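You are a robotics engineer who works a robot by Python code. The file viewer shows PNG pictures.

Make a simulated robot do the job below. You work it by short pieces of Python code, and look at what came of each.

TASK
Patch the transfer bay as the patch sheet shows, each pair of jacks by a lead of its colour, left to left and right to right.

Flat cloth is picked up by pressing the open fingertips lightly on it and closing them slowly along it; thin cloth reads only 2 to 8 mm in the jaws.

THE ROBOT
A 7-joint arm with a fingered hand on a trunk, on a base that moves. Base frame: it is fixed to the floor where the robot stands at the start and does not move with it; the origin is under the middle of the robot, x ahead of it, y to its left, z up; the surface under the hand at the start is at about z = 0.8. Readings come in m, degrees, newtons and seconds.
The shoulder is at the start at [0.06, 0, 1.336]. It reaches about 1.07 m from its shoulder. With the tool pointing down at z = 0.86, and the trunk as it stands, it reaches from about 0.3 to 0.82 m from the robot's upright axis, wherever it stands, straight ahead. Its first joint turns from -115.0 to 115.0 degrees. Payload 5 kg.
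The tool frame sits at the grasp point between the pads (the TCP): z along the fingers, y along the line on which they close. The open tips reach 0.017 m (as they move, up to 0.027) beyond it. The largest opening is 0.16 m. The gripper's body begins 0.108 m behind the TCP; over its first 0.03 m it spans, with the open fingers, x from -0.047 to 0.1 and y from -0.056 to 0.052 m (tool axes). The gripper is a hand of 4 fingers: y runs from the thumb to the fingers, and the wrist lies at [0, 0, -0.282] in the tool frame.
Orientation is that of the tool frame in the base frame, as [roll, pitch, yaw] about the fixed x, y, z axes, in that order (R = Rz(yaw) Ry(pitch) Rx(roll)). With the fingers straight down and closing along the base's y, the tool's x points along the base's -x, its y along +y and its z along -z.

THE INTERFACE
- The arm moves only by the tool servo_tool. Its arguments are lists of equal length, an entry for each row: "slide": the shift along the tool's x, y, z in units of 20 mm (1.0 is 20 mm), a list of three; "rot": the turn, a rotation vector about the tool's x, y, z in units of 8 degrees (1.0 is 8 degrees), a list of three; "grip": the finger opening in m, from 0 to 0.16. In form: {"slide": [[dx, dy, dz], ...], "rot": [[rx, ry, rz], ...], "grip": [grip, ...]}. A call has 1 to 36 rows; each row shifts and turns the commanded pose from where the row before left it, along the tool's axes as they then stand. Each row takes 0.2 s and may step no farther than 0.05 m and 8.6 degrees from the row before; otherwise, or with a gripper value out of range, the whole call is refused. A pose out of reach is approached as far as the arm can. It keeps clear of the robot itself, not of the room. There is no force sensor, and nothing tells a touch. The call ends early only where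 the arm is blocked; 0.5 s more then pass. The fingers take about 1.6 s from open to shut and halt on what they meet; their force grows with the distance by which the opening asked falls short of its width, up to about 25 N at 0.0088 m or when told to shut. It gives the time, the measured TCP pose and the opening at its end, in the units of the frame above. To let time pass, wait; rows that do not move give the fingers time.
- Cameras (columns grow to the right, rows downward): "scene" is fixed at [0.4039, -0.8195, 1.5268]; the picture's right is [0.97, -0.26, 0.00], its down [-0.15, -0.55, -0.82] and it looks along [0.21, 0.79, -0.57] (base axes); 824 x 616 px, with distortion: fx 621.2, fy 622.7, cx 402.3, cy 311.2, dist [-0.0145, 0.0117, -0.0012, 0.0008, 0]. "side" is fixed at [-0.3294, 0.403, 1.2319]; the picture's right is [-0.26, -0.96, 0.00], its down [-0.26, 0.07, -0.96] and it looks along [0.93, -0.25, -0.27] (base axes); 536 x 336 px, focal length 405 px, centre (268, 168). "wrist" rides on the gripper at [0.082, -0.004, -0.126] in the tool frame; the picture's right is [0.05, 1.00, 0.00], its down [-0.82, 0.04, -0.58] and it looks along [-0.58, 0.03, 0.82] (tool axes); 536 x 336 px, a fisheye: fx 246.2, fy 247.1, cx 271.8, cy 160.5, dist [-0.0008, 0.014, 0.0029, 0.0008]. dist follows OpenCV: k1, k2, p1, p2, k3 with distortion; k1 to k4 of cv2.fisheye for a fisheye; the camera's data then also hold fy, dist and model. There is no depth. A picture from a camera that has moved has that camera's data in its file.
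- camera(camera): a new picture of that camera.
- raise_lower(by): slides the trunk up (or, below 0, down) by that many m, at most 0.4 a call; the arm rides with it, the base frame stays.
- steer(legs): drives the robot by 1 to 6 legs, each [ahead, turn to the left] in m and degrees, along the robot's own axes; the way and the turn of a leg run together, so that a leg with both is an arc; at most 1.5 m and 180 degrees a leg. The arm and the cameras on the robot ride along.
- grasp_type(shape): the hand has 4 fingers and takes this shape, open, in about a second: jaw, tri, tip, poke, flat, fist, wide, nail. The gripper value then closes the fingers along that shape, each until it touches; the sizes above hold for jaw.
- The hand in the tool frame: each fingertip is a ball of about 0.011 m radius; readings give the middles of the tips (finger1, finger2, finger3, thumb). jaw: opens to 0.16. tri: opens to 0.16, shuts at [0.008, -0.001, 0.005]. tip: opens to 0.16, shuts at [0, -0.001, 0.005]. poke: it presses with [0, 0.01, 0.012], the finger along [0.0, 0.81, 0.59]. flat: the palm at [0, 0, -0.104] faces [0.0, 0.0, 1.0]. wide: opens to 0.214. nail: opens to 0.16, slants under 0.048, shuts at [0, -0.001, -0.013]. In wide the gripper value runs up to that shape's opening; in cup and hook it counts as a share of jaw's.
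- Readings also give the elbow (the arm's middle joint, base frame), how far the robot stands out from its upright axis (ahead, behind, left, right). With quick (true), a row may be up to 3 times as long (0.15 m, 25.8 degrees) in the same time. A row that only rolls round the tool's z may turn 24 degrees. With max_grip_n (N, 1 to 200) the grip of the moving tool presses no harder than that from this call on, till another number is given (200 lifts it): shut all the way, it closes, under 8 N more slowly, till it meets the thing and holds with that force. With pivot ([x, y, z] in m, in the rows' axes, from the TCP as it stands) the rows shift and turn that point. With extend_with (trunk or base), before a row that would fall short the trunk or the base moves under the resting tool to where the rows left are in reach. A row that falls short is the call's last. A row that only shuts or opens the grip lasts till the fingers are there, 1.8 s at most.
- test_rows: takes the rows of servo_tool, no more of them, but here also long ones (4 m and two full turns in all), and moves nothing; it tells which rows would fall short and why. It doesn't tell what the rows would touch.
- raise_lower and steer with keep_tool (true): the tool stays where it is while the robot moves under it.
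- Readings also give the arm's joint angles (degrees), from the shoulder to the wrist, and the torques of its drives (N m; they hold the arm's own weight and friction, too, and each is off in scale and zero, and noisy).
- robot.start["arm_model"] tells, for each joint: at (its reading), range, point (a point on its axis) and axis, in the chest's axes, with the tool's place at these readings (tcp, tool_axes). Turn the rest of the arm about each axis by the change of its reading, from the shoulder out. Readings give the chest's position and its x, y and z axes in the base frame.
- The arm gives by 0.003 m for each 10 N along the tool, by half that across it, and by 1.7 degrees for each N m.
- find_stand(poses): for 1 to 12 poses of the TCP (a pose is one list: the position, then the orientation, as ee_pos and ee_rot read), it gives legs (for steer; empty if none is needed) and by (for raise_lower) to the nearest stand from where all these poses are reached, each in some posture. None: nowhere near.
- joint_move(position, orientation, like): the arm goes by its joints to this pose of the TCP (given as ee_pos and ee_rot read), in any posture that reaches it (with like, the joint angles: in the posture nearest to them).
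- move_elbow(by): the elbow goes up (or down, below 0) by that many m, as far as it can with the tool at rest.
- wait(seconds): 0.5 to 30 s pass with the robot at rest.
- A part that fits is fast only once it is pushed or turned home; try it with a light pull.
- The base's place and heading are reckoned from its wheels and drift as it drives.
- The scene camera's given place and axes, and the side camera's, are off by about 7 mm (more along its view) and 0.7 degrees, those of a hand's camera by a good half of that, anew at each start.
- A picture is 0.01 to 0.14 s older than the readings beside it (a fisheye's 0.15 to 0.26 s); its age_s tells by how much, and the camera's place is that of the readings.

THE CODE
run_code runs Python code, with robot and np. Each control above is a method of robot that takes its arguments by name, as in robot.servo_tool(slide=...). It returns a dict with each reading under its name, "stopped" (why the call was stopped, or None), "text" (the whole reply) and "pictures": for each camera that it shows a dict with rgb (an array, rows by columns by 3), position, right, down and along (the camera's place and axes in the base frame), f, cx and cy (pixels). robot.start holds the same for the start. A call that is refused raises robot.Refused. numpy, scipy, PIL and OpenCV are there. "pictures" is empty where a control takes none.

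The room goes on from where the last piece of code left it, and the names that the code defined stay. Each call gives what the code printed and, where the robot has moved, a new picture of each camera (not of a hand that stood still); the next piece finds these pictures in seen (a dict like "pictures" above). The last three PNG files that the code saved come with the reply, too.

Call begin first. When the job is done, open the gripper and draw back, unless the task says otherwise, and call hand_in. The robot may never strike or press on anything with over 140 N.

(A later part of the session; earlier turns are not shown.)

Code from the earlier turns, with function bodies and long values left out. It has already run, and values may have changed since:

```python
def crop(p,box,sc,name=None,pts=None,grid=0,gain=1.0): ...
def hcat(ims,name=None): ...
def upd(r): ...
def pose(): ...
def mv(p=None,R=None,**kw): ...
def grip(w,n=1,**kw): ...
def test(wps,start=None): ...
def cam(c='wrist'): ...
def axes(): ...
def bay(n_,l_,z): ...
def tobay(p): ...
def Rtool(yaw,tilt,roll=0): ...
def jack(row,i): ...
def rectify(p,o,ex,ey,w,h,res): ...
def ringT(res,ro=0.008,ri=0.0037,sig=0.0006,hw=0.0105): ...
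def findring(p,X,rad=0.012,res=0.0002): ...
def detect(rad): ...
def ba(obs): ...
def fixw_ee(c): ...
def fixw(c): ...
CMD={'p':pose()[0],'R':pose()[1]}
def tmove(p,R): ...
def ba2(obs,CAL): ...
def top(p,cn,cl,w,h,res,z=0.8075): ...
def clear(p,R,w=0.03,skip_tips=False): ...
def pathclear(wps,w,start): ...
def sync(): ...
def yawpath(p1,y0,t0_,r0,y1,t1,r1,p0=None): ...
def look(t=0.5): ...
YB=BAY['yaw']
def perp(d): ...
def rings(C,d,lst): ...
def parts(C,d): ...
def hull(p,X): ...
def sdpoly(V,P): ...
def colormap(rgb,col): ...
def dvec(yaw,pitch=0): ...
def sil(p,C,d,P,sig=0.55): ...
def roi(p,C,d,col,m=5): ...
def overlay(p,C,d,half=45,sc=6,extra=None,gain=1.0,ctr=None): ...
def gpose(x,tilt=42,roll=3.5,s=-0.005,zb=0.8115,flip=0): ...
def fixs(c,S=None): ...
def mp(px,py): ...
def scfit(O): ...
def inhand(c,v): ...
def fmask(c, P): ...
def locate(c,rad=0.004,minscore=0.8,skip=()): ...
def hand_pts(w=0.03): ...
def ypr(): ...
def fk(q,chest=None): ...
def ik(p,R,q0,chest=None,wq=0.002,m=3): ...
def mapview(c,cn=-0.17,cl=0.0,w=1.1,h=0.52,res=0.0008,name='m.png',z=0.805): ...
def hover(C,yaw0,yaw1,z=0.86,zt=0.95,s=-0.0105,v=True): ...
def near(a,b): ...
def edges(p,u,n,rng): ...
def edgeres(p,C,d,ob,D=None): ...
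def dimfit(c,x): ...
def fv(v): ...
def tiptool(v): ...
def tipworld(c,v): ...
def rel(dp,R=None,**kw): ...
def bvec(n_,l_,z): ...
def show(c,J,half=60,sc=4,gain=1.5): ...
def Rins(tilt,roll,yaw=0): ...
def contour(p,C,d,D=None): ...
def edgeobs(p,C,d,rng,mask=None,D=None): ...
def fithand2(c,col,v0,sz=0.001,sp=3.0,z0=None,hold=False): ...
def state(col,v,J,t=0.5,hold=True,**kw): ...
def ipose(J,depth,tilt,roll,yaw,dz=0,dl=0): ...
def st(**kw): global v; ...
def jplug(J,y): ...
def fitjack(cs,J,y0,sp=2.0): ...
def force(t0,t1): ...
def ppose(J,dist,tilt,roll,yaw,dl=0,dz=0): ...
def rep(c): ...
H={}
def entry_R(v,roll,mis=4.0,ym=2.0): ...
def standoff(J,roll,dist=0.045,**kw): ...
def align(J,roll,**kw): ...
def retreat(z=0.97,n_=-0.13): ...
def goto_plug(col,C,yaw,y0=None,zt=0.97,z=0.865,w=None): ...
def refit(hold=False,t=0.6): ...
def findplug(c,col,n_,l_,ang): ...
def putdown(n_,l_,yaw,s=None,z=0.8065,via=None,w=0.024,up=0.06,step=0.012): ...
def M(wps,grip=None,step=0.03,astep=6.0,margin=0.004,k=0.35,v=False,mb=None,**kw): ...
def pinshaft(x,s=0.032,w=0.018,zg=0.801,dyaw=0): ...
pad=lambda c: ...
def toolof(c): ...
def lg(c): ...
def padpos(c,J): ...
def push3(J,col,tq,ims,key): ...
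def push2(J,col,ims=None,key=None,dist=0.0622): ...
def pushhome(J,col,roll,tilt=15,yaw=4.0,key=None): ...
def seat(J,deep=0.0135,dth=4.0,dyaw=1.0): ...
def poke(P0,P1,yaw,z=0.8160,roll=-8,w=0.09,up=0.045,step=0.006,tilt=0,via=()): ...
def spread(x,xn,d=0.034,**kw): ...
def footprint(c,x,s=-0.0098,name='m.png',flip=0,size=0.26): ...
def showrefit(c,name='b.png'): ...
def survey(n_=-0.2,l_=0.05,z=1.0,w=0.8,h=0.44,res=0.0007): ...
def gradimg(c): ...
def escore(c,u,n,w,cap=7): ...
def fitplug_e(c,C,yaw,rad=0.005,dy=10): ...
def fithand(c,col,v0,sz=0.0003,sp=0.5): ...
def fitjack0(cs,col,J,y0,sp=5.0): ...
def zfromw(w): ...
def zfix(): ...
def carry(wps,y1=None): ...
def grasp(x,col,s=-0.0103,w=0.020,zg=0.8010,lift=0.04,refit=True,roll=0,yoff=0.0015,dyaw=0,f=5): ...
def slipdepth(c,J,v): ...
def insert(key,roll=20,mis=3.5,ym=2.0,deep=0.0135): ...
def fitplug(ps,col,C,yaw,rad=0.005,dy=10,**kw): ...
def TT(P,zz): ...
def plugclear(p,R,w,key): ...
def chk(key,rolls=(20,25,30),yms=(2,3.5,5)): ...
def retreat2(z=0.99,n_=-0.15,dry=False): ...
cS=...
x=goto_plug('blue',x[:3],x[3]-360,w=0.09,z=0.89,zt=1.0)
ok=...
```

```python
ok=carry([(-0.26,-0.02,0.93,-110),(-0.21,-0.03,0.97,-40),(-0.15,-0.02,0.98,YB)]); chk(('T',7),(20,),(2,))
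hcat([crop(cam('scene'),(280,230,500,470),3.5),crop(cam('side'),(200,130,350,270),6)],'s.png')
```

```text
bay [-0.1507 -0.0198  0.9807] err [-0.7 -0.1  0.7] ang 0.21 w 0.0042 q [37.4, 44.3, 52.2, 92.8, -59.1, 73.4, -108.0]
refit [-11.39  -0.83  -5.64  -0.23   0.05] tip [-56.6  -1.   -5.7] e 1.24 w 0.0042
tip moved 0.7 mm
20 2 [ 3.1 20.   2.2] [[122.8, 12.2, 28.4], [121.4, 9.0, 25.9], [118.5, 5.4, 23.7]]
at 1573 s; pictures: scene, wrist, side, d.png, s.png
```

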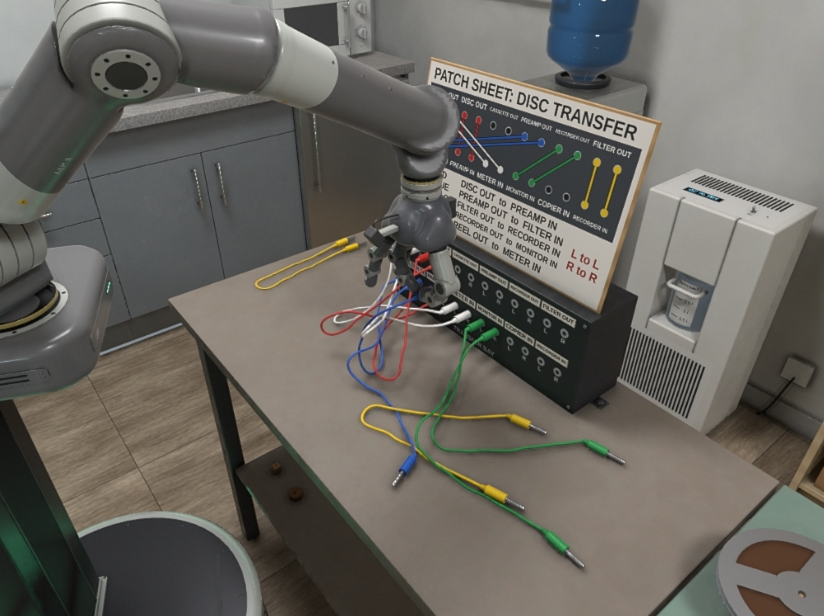

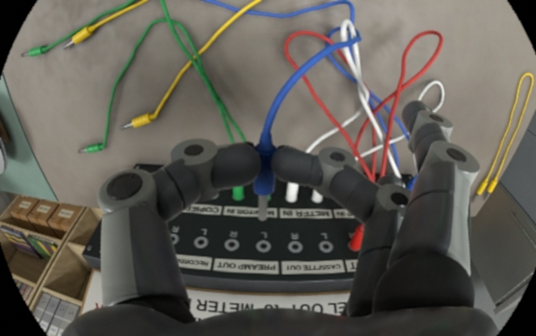

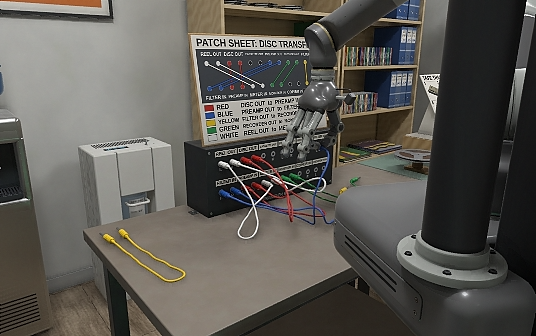

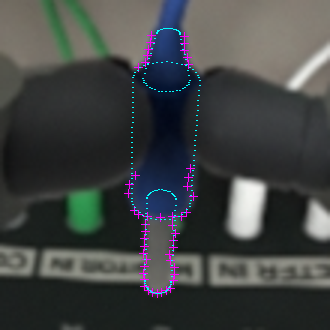

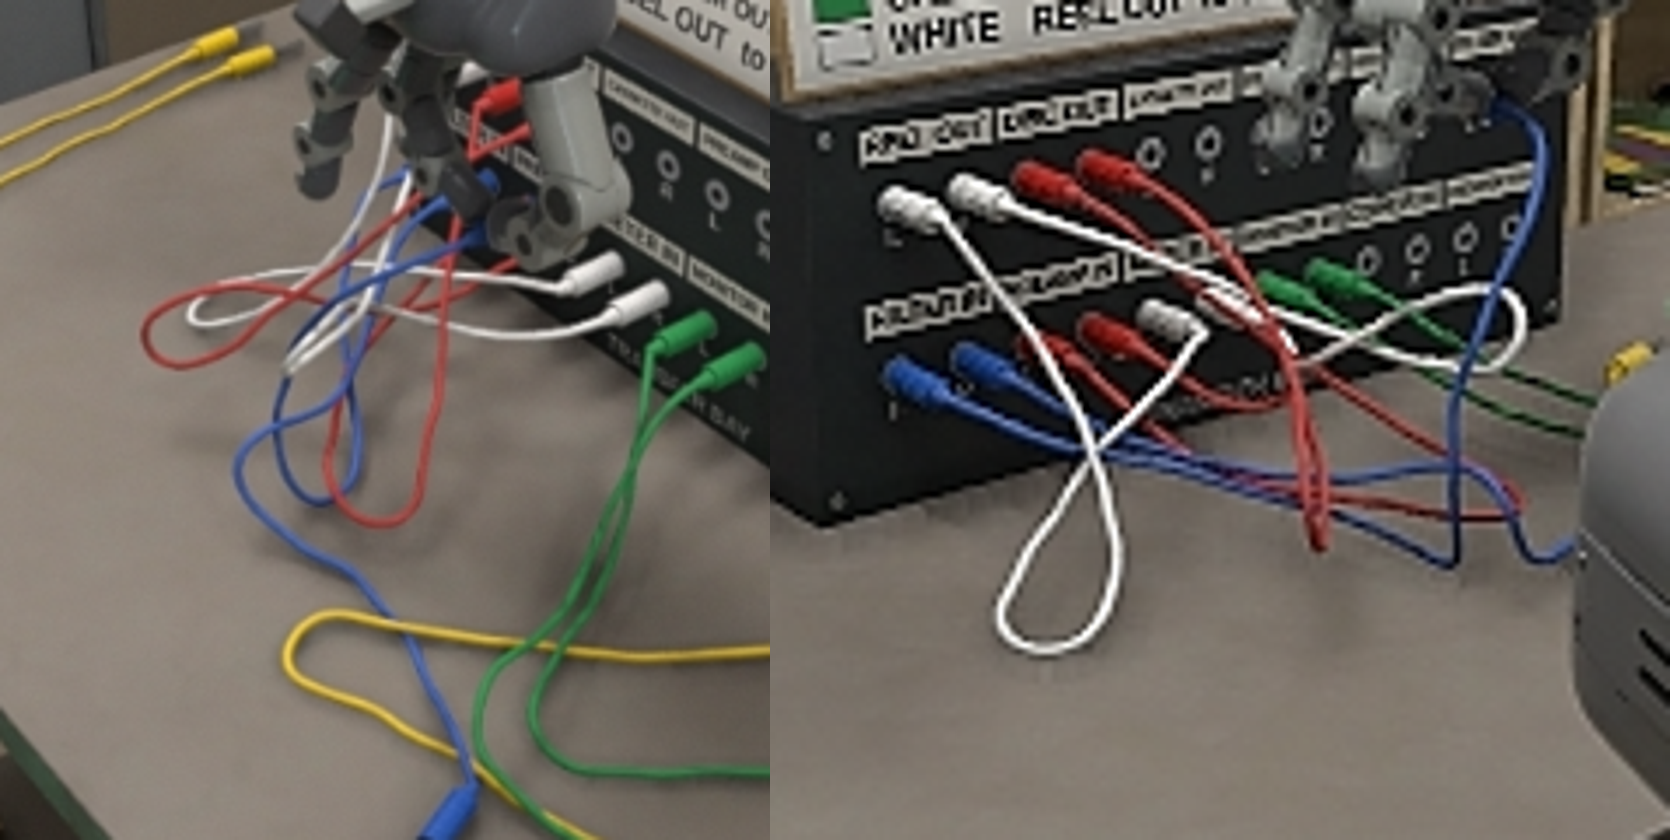

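```python
ok=insert(('T',7),roll=20)
```

```text
bay [-0.1014 -0.0135  0.943 ] err [-1.4  2.1  2.7] ang 0.41 w 0.0042 q [38.4, 60.2, 54.9, 76.7, -50.9, 79.6, -125.1]
tip [[-12.9, 0.3, 0.4], [-9.7, 0.1, -0.8], [-4.5, 0.2, 0.2], [-0.8, -0.9, 0.6], [-0.1, 1.3, 0.6], [3.3, -0.1, 0.2]] [5.1 0.4 0.2] v [-11.48  -0.8   -5.65  -0.09   0.35] rings 8
entered: F [ 0.2  0.4 -0.6] slip 0.0 depth 5.1
seat: F [1.2 0.3 0.7] slip -0.2 depth 8.9 off [ 0.3 -0.7 -3.8] clear 9.3
seat: F [6.2 1.2 0.6] slip 1.0 depth 10.4 off [ 0.4 -1.  -2.6] clear 6.1
SEATED
at 1588 s; pictures: scene, wrist, side, b.png
```

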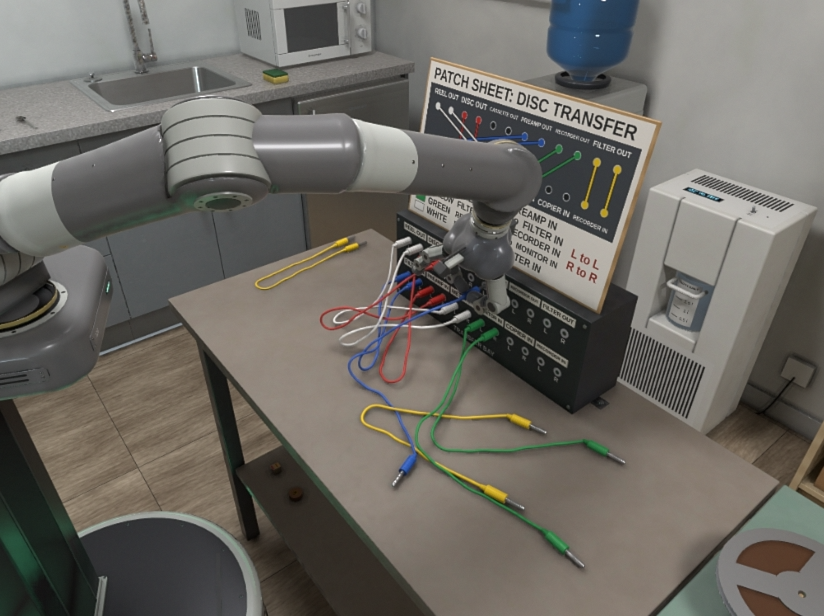

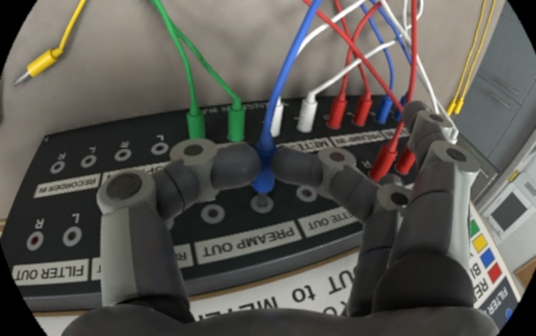

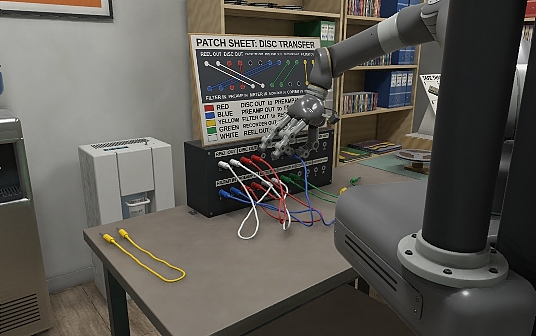

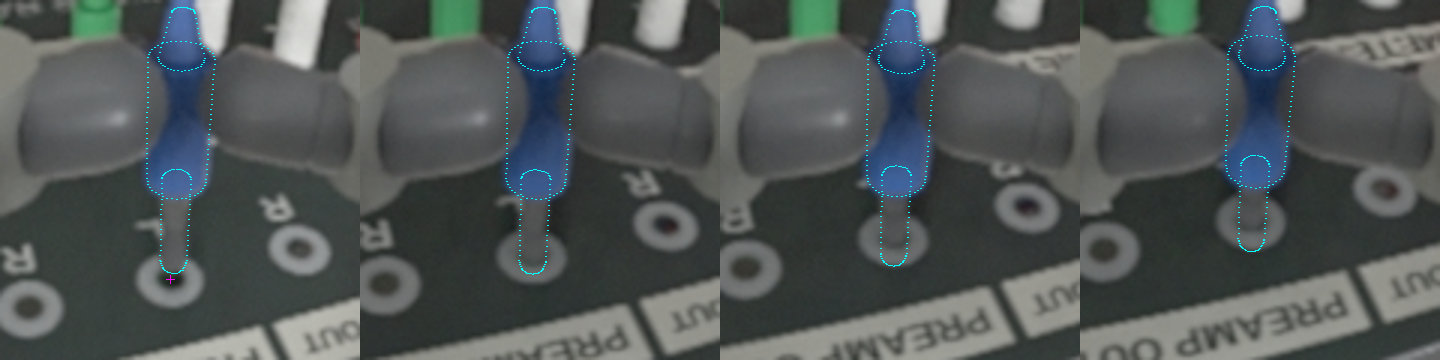

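```python
ok=pushhome(jack('T',7),'blue',20,key=('T',7)); print(ok)
if ok:
    retreat(z=1.02); cS=survey(-0.26,-0.12,z=1.02); mapview(cS,-0.2,-0.14,0.66,0.42,0.0005)
```

```text
released: depth 9.1 yaw 0.3 e 0.28
start: pad [-54.6   0.4   1.3] F [3.9 1.  0.5] w 0.0008
push (pad,F,w) [(-50.0, 13.7, 0.0009), (-40.3, 10.3, 0.0008), (-39.9, 15.3, 0.001), (-39.6, 22.3, 0.0014)] lat [-0.4  0.2]
final depth 30.0 e 0.30
True
at 1617 s; pictures: scene, wrist, side, c.png, m.png
```

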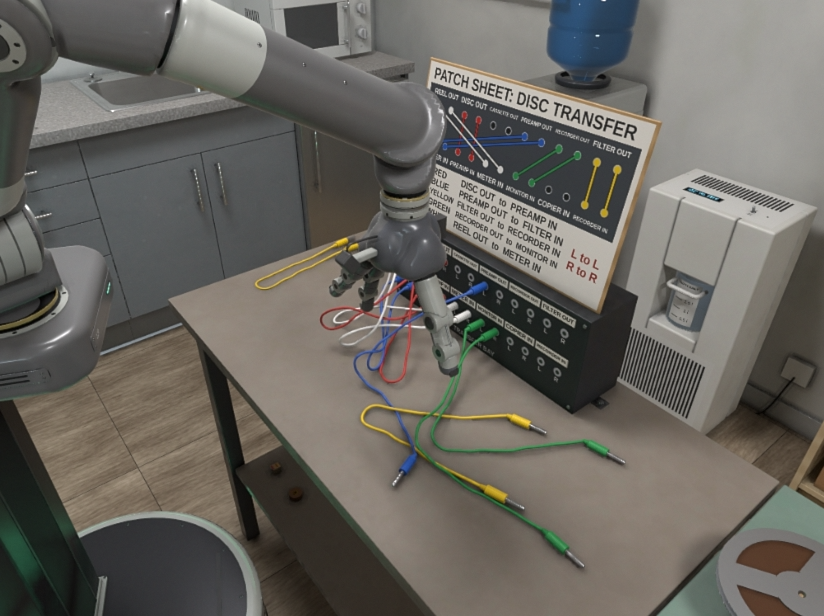

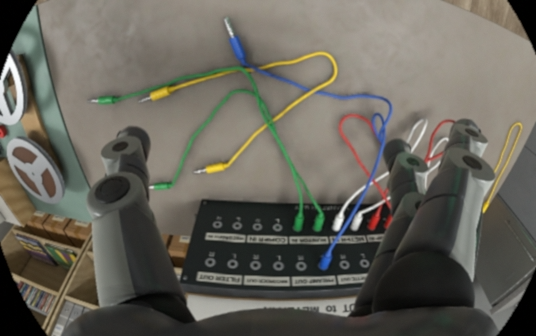

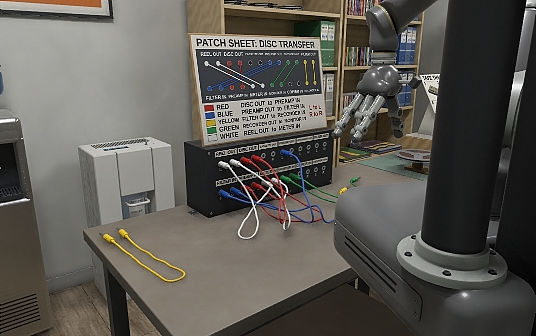

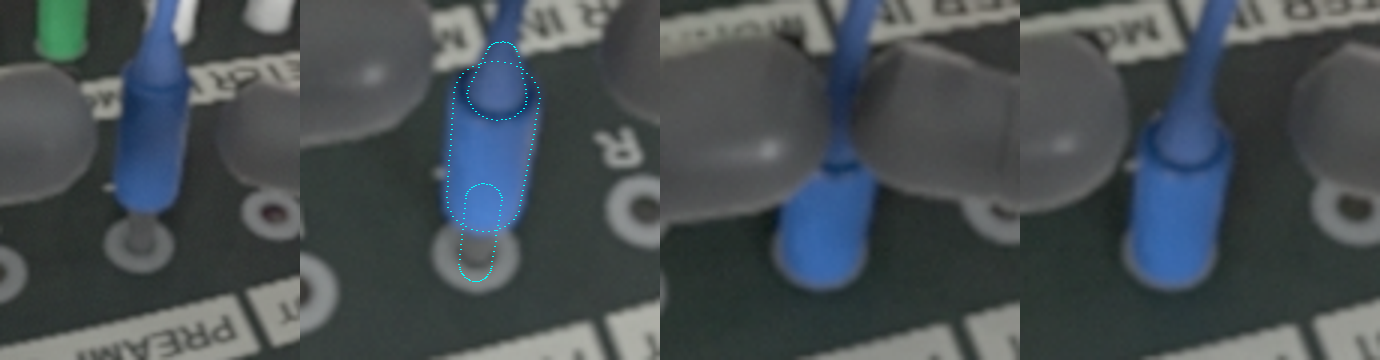

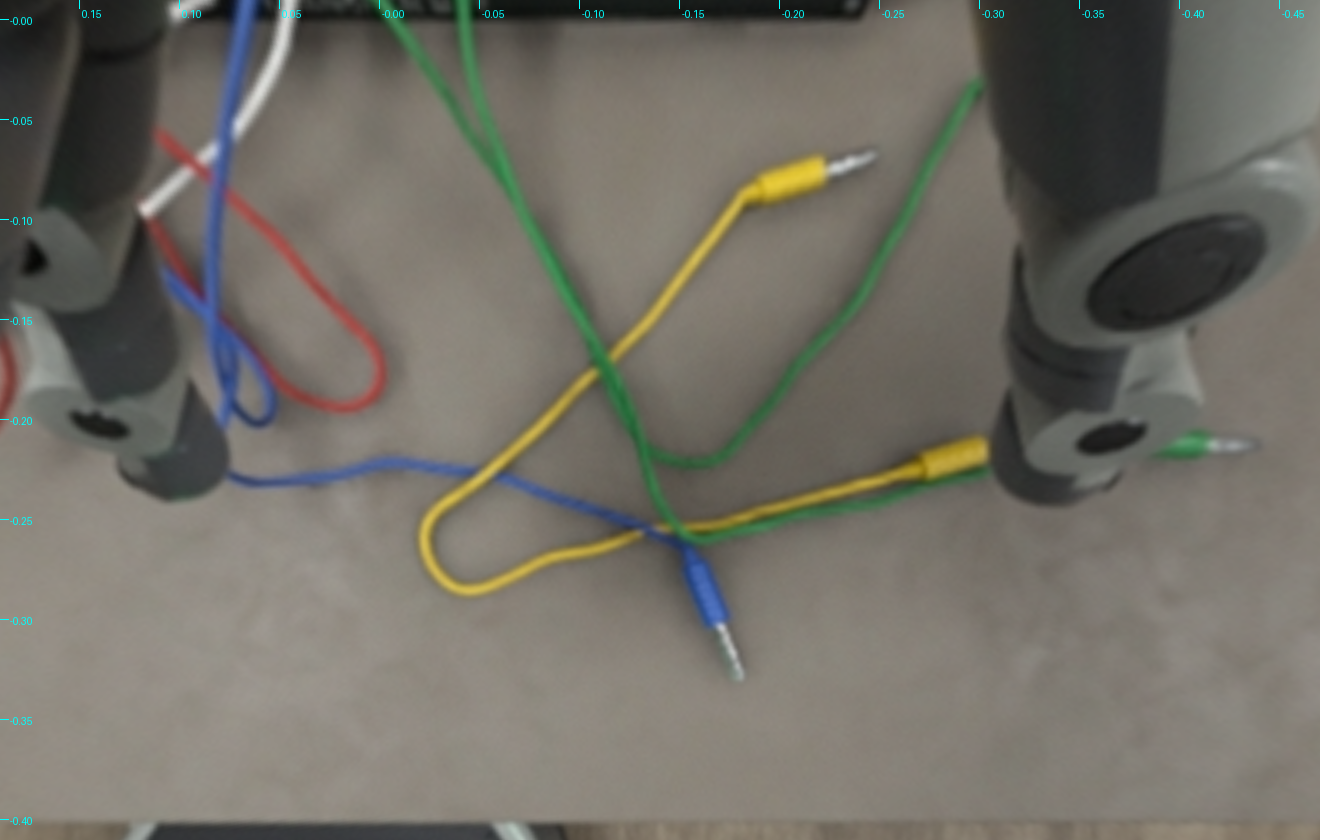

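```python
x=findplug(cS,'blue',-0.286,-0.164,290)
x=goto_plug('blue',x[:3],x[3]-360,w=0.09,z=0.875,zt=0.97); footprint(H['c'],x,flip=-15)
```

```text
blue [-0.2871 -0.163 ] yaw 225.9 e 0.05
bay [-0.2767 -0.1576  0.8733] err [ 0.2  1.5 -1.7] ang 0.35 w 0.0908 q [36.4, 41.5, 21.2, 100.4, -33.4, 49.0, 26.4]
blue at [-0.2887 -0.1654  0.8078] yaw -133.8 e 0.07
at 1627 s; pictures: scene, wrist, side, m.png
```

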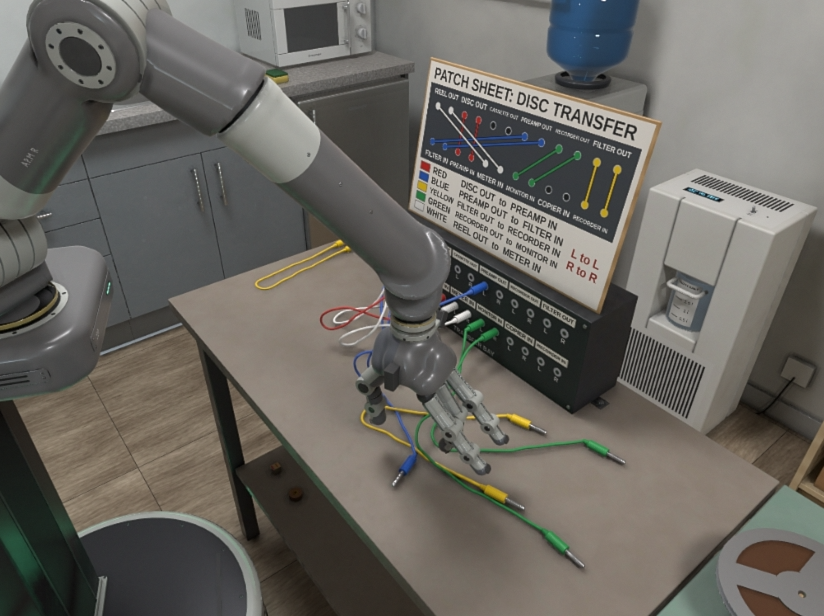

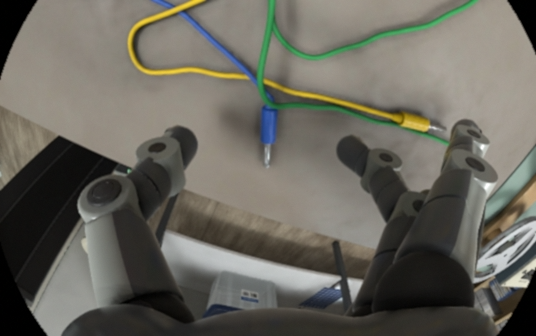

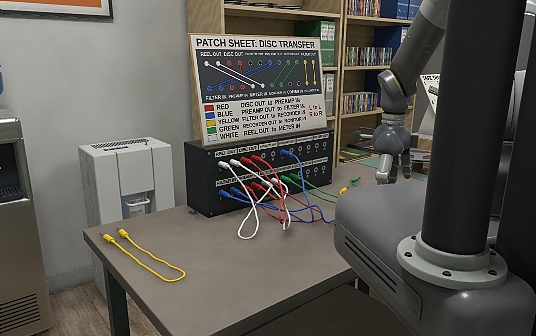

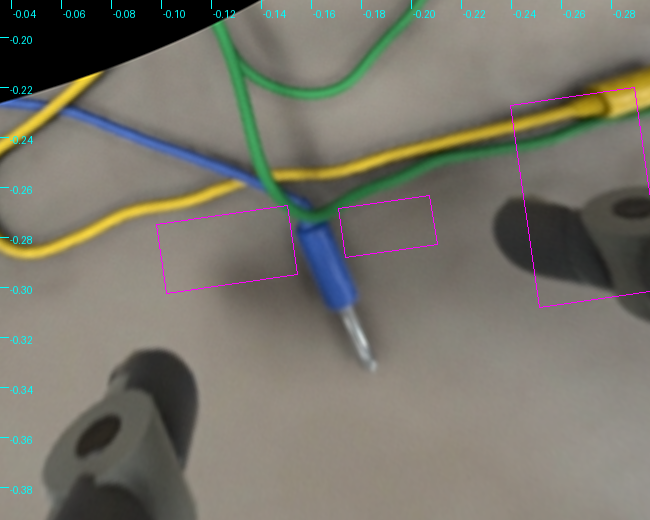

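```python
pinshaft(x,s=0.031,w=0.018,dyaw=-10)
M([(CMD['p']+bvec(-0.028,0.015,0),None)],step=0.008,margin=-0.03)
c=putdown(-0.318,-0.095,-143,z=0.802,w=0.022)
x=findplug(c,'blue',-0.316,-0.095,284); footprint(c,x)
```

```text
z 0.8025 0.8036734972098658 w 0.0003 0.0003 [[0.0, 0.0082, -0.0125], [0.0005, -0.0142, -0.0137]]
blue [-0.322  -0.0988] yaw 226.3 e 0.46
at 1645 s; pictures: scene, wrist, side, a.png, m.png
```

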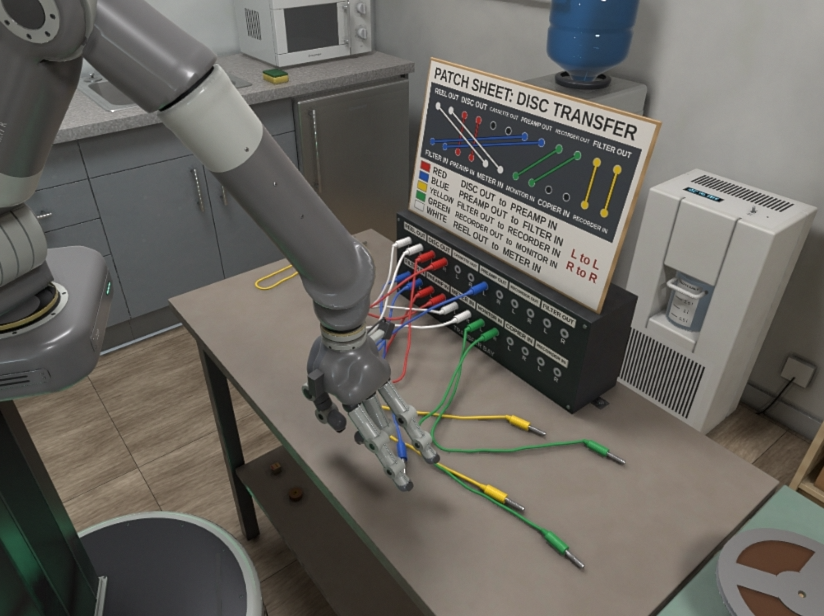

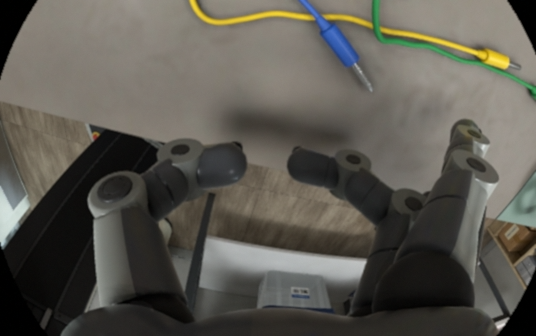

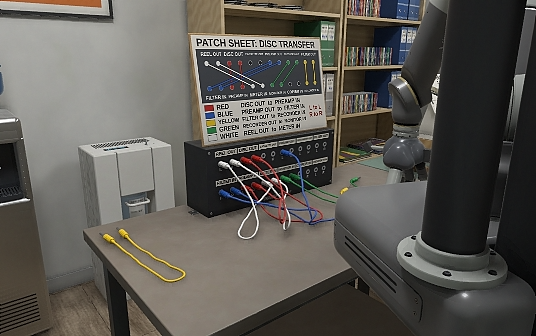

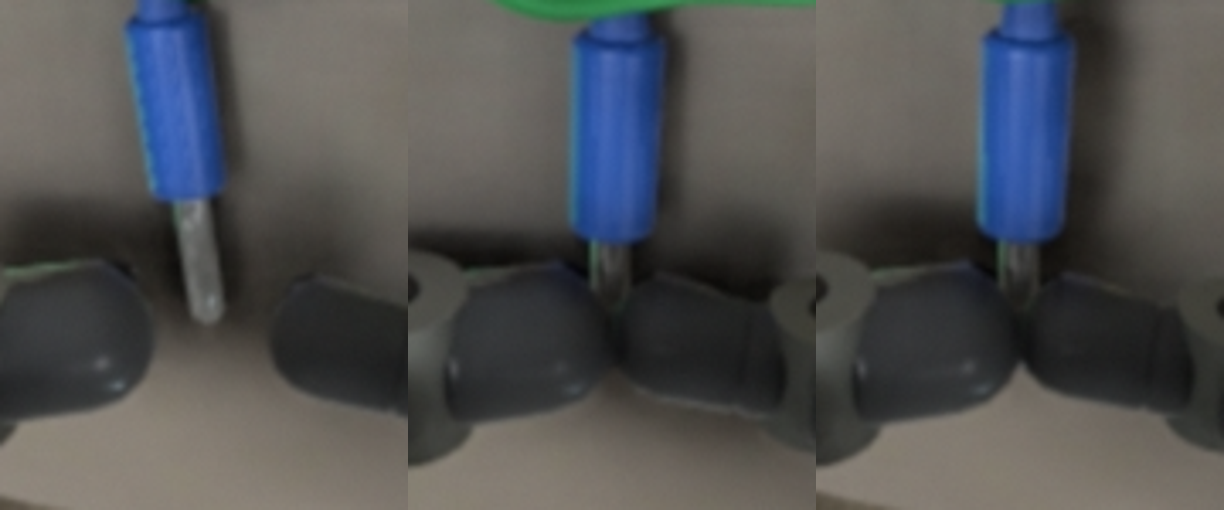

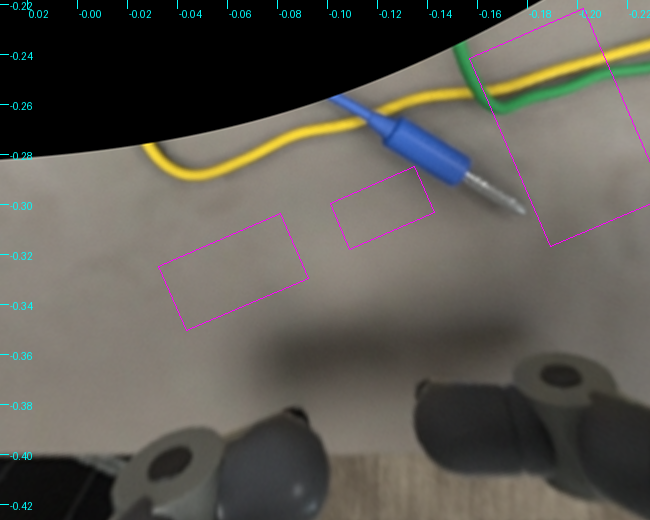

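```python
cS=survey(-0.24,0.0,z=1.0); mapview(cS,-0.19,0.0,0.5,0.36,0.0004)
hcat([crop(cam('scene'),(300,260,500,500),3.5),crop(cam('side'),(200,130,350,270),6)],'s.png')
```

```text
at 1655 s; pictures: scene, wrist, side, m.png, s.png
```

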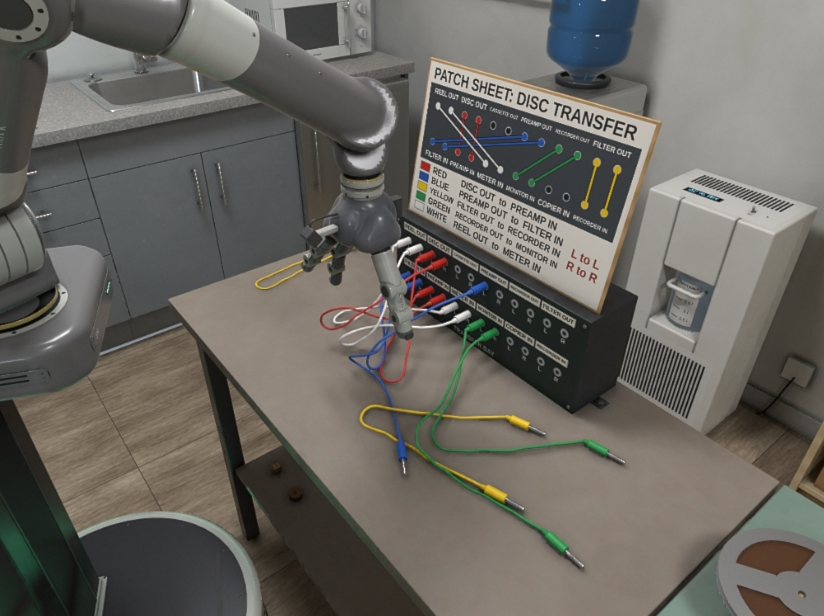

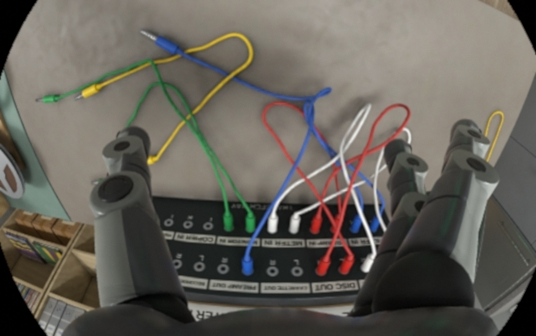

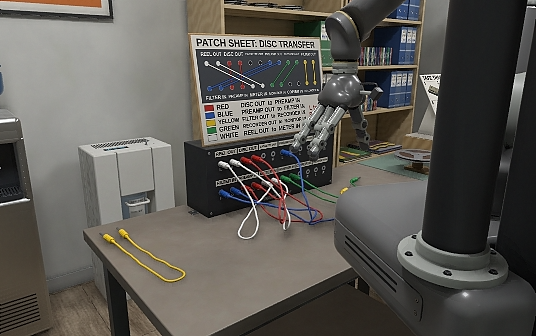

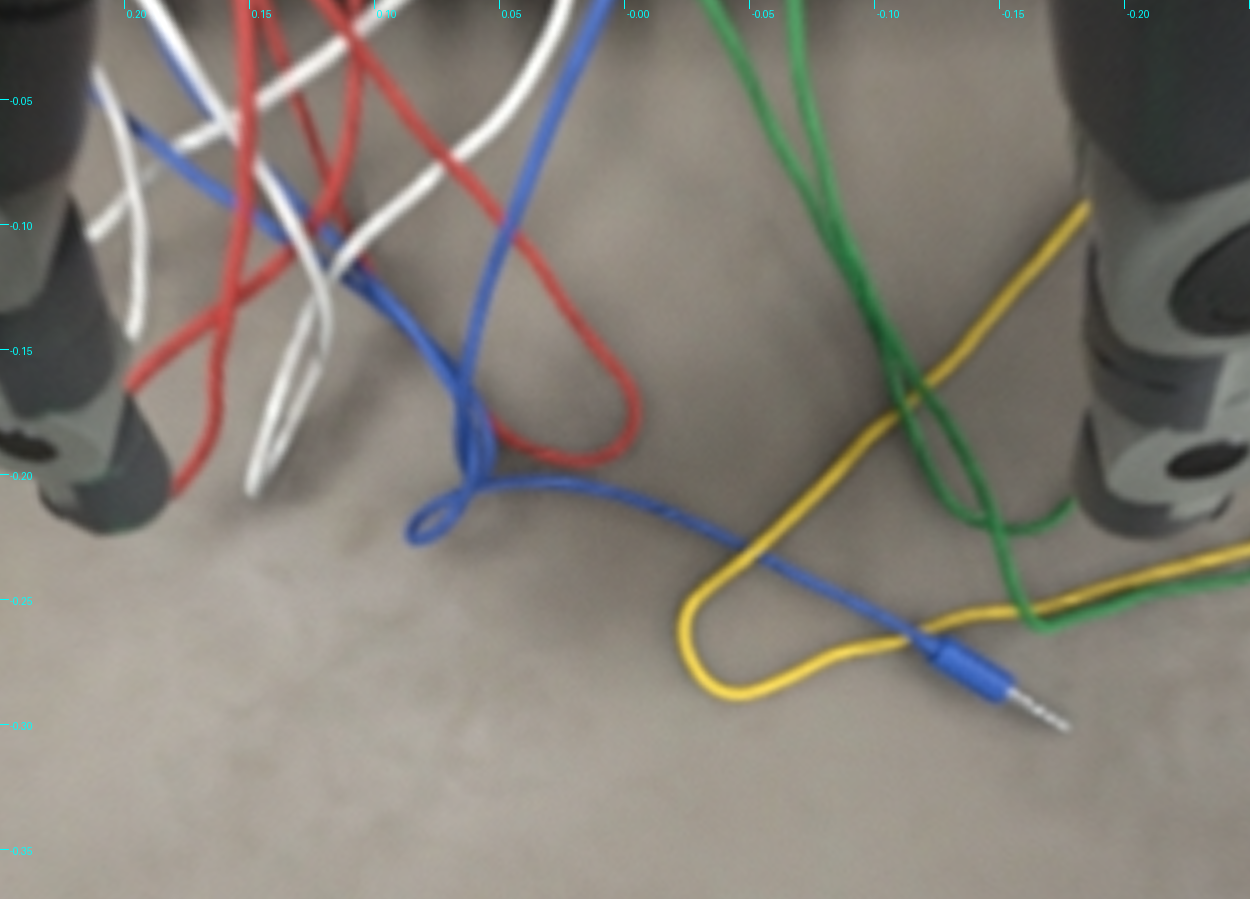

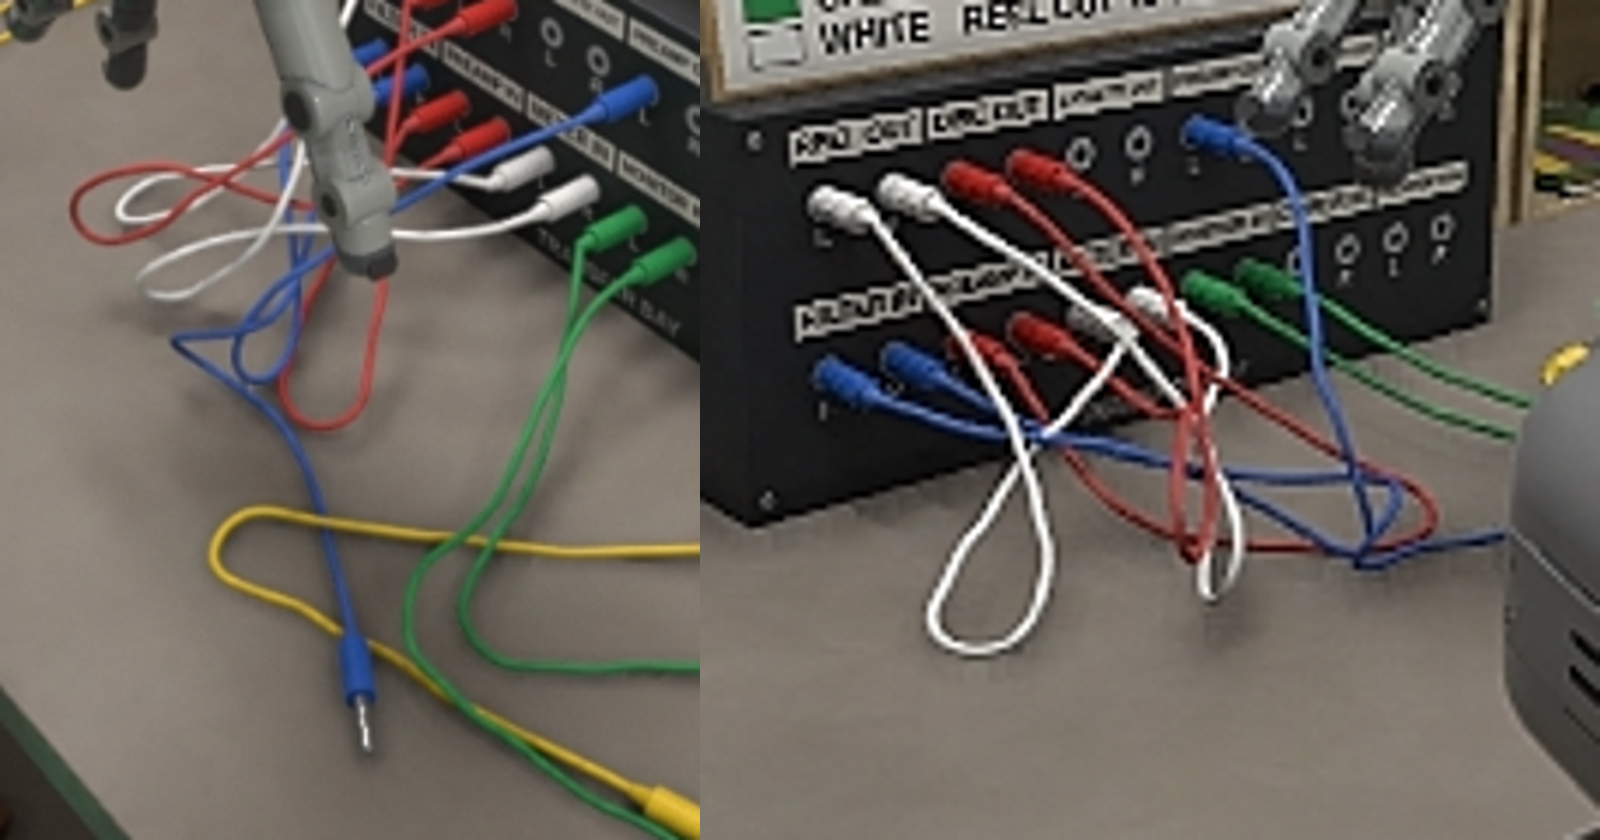

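```python
x=findplug(cS,'blue',-0.278,-0.139,329); yw=x[3]-360
p0=CMD['p'].copy()
M(yawpath(bay(-0.31,-0.16,0.92),YB,0,0,yw,0,0,p0=p0),grip=0.09,max_grip_n=200); H['yaw']=yw
poke(bay(-0.275,-0.19,0),bay(-0.20,-0.168,0),yw,z=0.8135,roll=-5)
x=goto_plug('blue',x[:3],yw,w=0.09,z=0.875,zt=0.875); footprint(H['c'],x)
```

```text
blue [-0.2776 -0.1367] yaw 261.6 e 0.01
poke z err 2.4 1.3
bay [-0.2729 -0.1266  0.8773] err [-1.2  0.7  2.3] ang 0.20 w 0.0912 q [39.0, 40.4, 27.3, 104.2, -39.0, 48.7, -1.8]
blue at [-0.2752 -0.1459  0.8078] yaw -103.4 e 0.46
at 1670 s; pictures: scene, wrist, side, m.png
```

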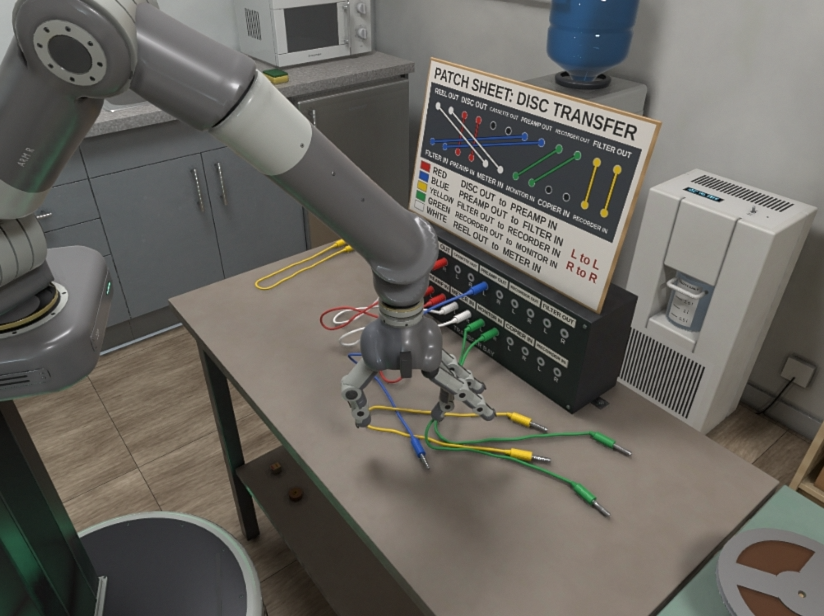

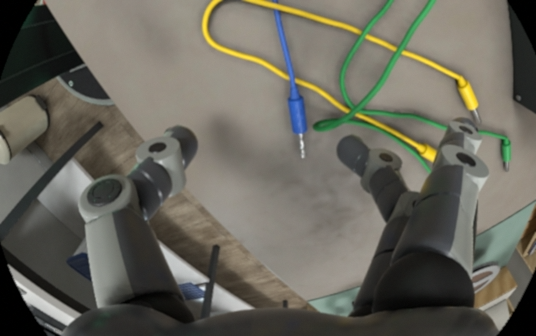

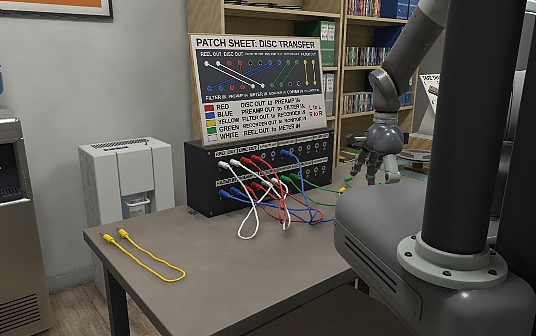

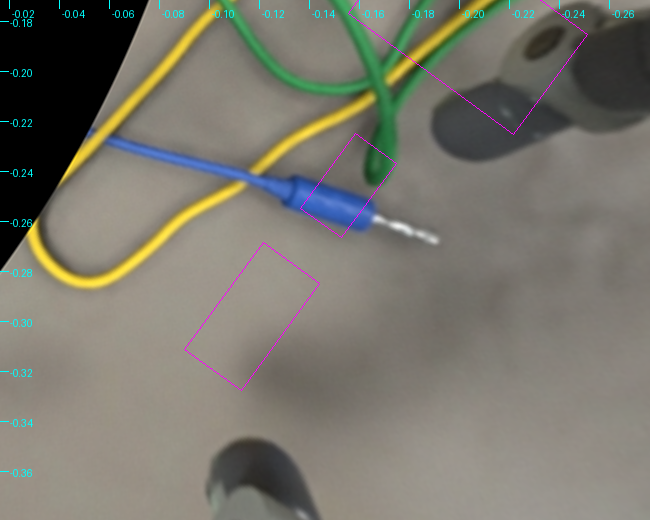

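```python
x=findplug(H['c'],'blue',-0.2528,-0.148,-16)
ok=grasp(x,'blue')
```

```text
blue [-0.2523 -0.1456] yaw -85.5 e 0.02
refit [-2.5 -1.3] -1.4 0.06
z down 0.8028 shut 0.8057  w 0.0077 0.0076 z0 -5.2 q [37.6, 47.1, 27.5, 99.4, -43.6, 48.0, -9.5]
in hand [-10.16   0.35  -5.22  -0.44  -0.28] tip [-55.4   0.   -5. ] 0.6
at 1683 s; pictures: scene, wrist, side, a.png
```

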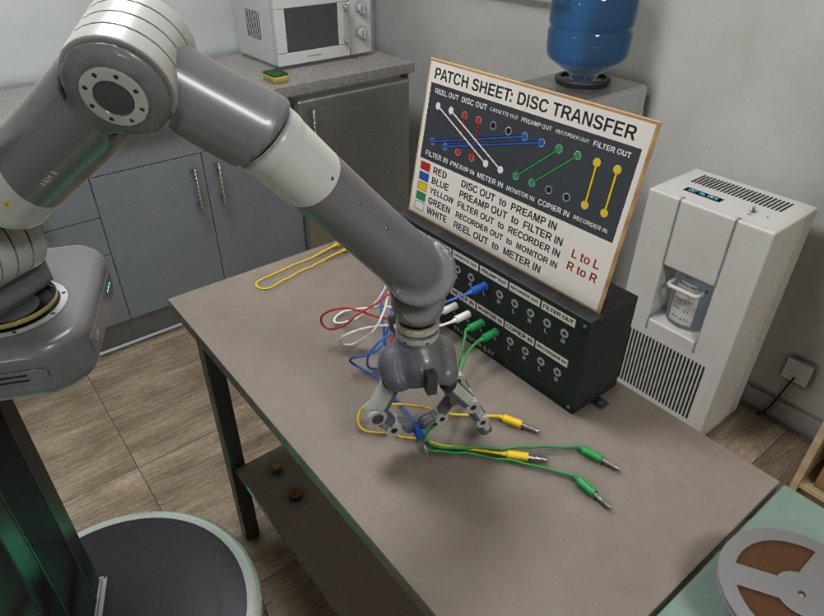

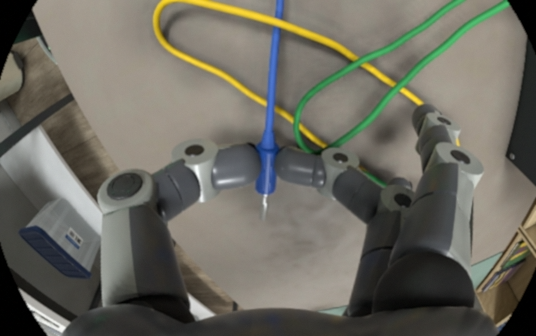

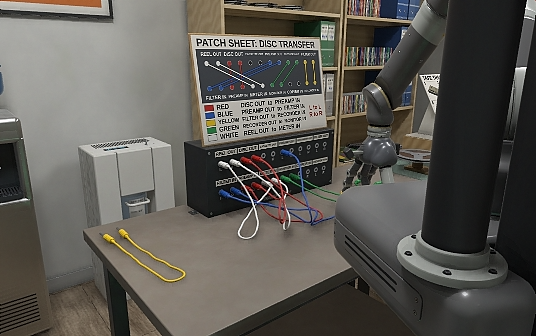

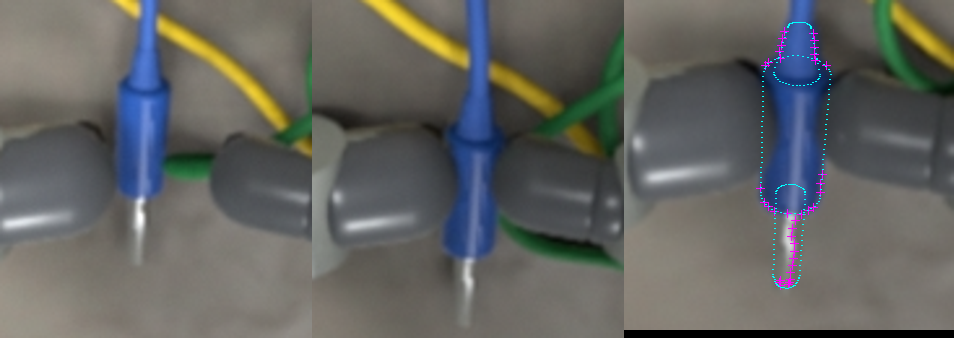

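```python
ok=carry([(-0.24,-0.12,0.91,-70),(-0.20,-0.08,0.975,-15),(-0.15,-0.056,0.985,YB)]); chk(('T',8),(20,),(2,))
J=jack('T',8); p,R=ppose(J,0.03,15,20,4); p1,R1=standoff(J,20); print(test([(p1,R1),(J+bvec(0.0135,0,0)-R1@tiptool(H['v'])[0],R1),(p,R)],(CMD['p'],CMD['R']))['text'][:40])
```

```text
bay [-0.1505 -0.0563  0.9861] err [-0.3 -0.4  1.1] ang 0.11 w 0.0066 q [38.2, 45.4, 50.4, 88.5, -58.8, 75.6, -113.4]
refit [-9.97  0.43 -5.7  -0.84  1.59] tip [-55.1  -0.2  -7. ] e 1.23 w 0.0066
tip moved 2.0 mm
20 2 [ 2.8 20.   2.6] [[122.7, 11.8, 27.9], [121.3, 8.7, 25.4], [118.5, 5.1, 23.2]]
every row is in reach
fingertips at the
at 1690 s; pictures: scene, wrist, side, d.png
```

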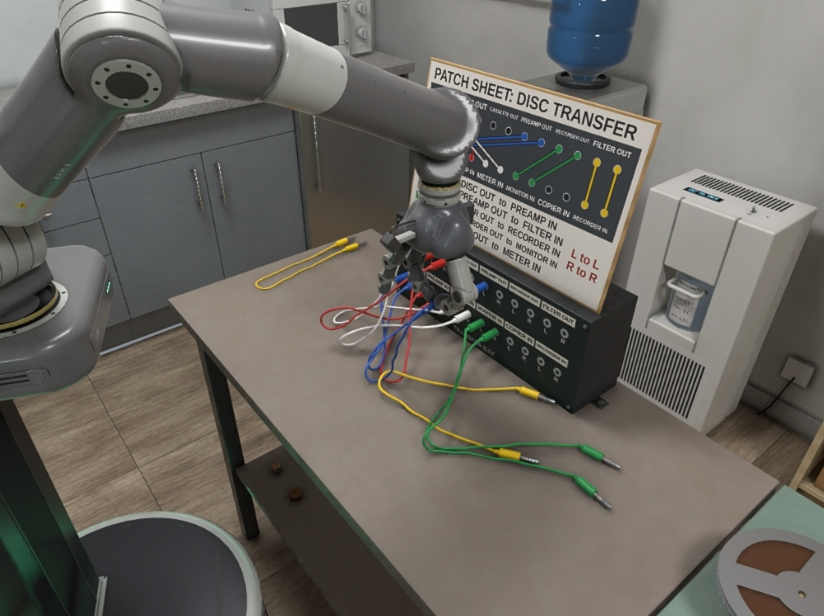

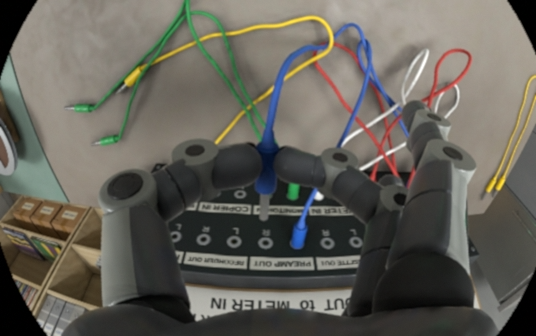

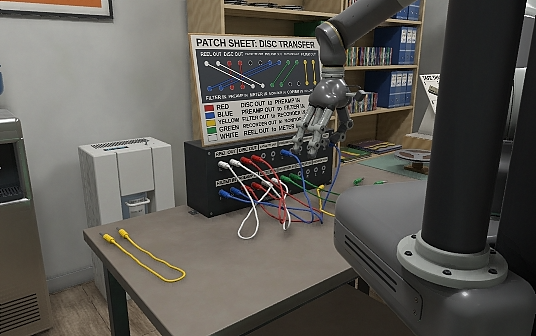

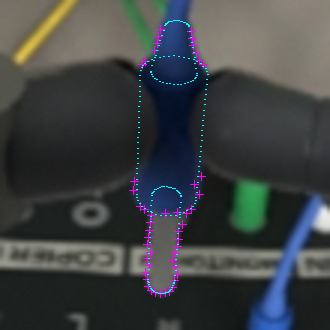

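```python
print(zfromw(0.0076),H['z0']); H['z0']=-0.006; H['v'][2]=-0.006; c=refit(); H['v']=c['v']
ok=insert(('T',8),roll=20)
```

```text
-0.006181087702650838 -0.0052278804685789455
refit [-9.45  0.44 -6.4  -0.81  1.29] tip [-54.6  -0.2  -7.4] e 1.16 w 0.0066
bay [-0.1006 -0.0528  0.9384] err [-1.3 -0.3 -0.9] ang 0.15 w 0.0065 q [37.1, 62.6, 52.2, 69.2, -51.7, 85.1, -132.5]
tip [[-14.1, -0.2, 0.6], [-9.4, -0.8, -0.5], [-3.5, -0.9, -0.3], [-0.1, 0.3, -0.2], [2.2, 0.7, -0.1]] [6.6 0.1 1.2] v [-9.39  0.4  -6.4  -0.79  1.28] rings 6
entered: F [ 0.  -0.   0.8] slip 0.0 depth 6.7
seat: F [ 5.  -0.1  0.3] slip 0.3 depth 8.0 off [ 0.3 -0.6 -3. ] clear 7.9
seat: F [5.8 1.3 0.7] slip 1.7 depth 10.2 off [ 0.6 -1.4 -2.6] clear 4.7
SEATED
at 1705 s; pictures: scene, wrist, side, b.png
```

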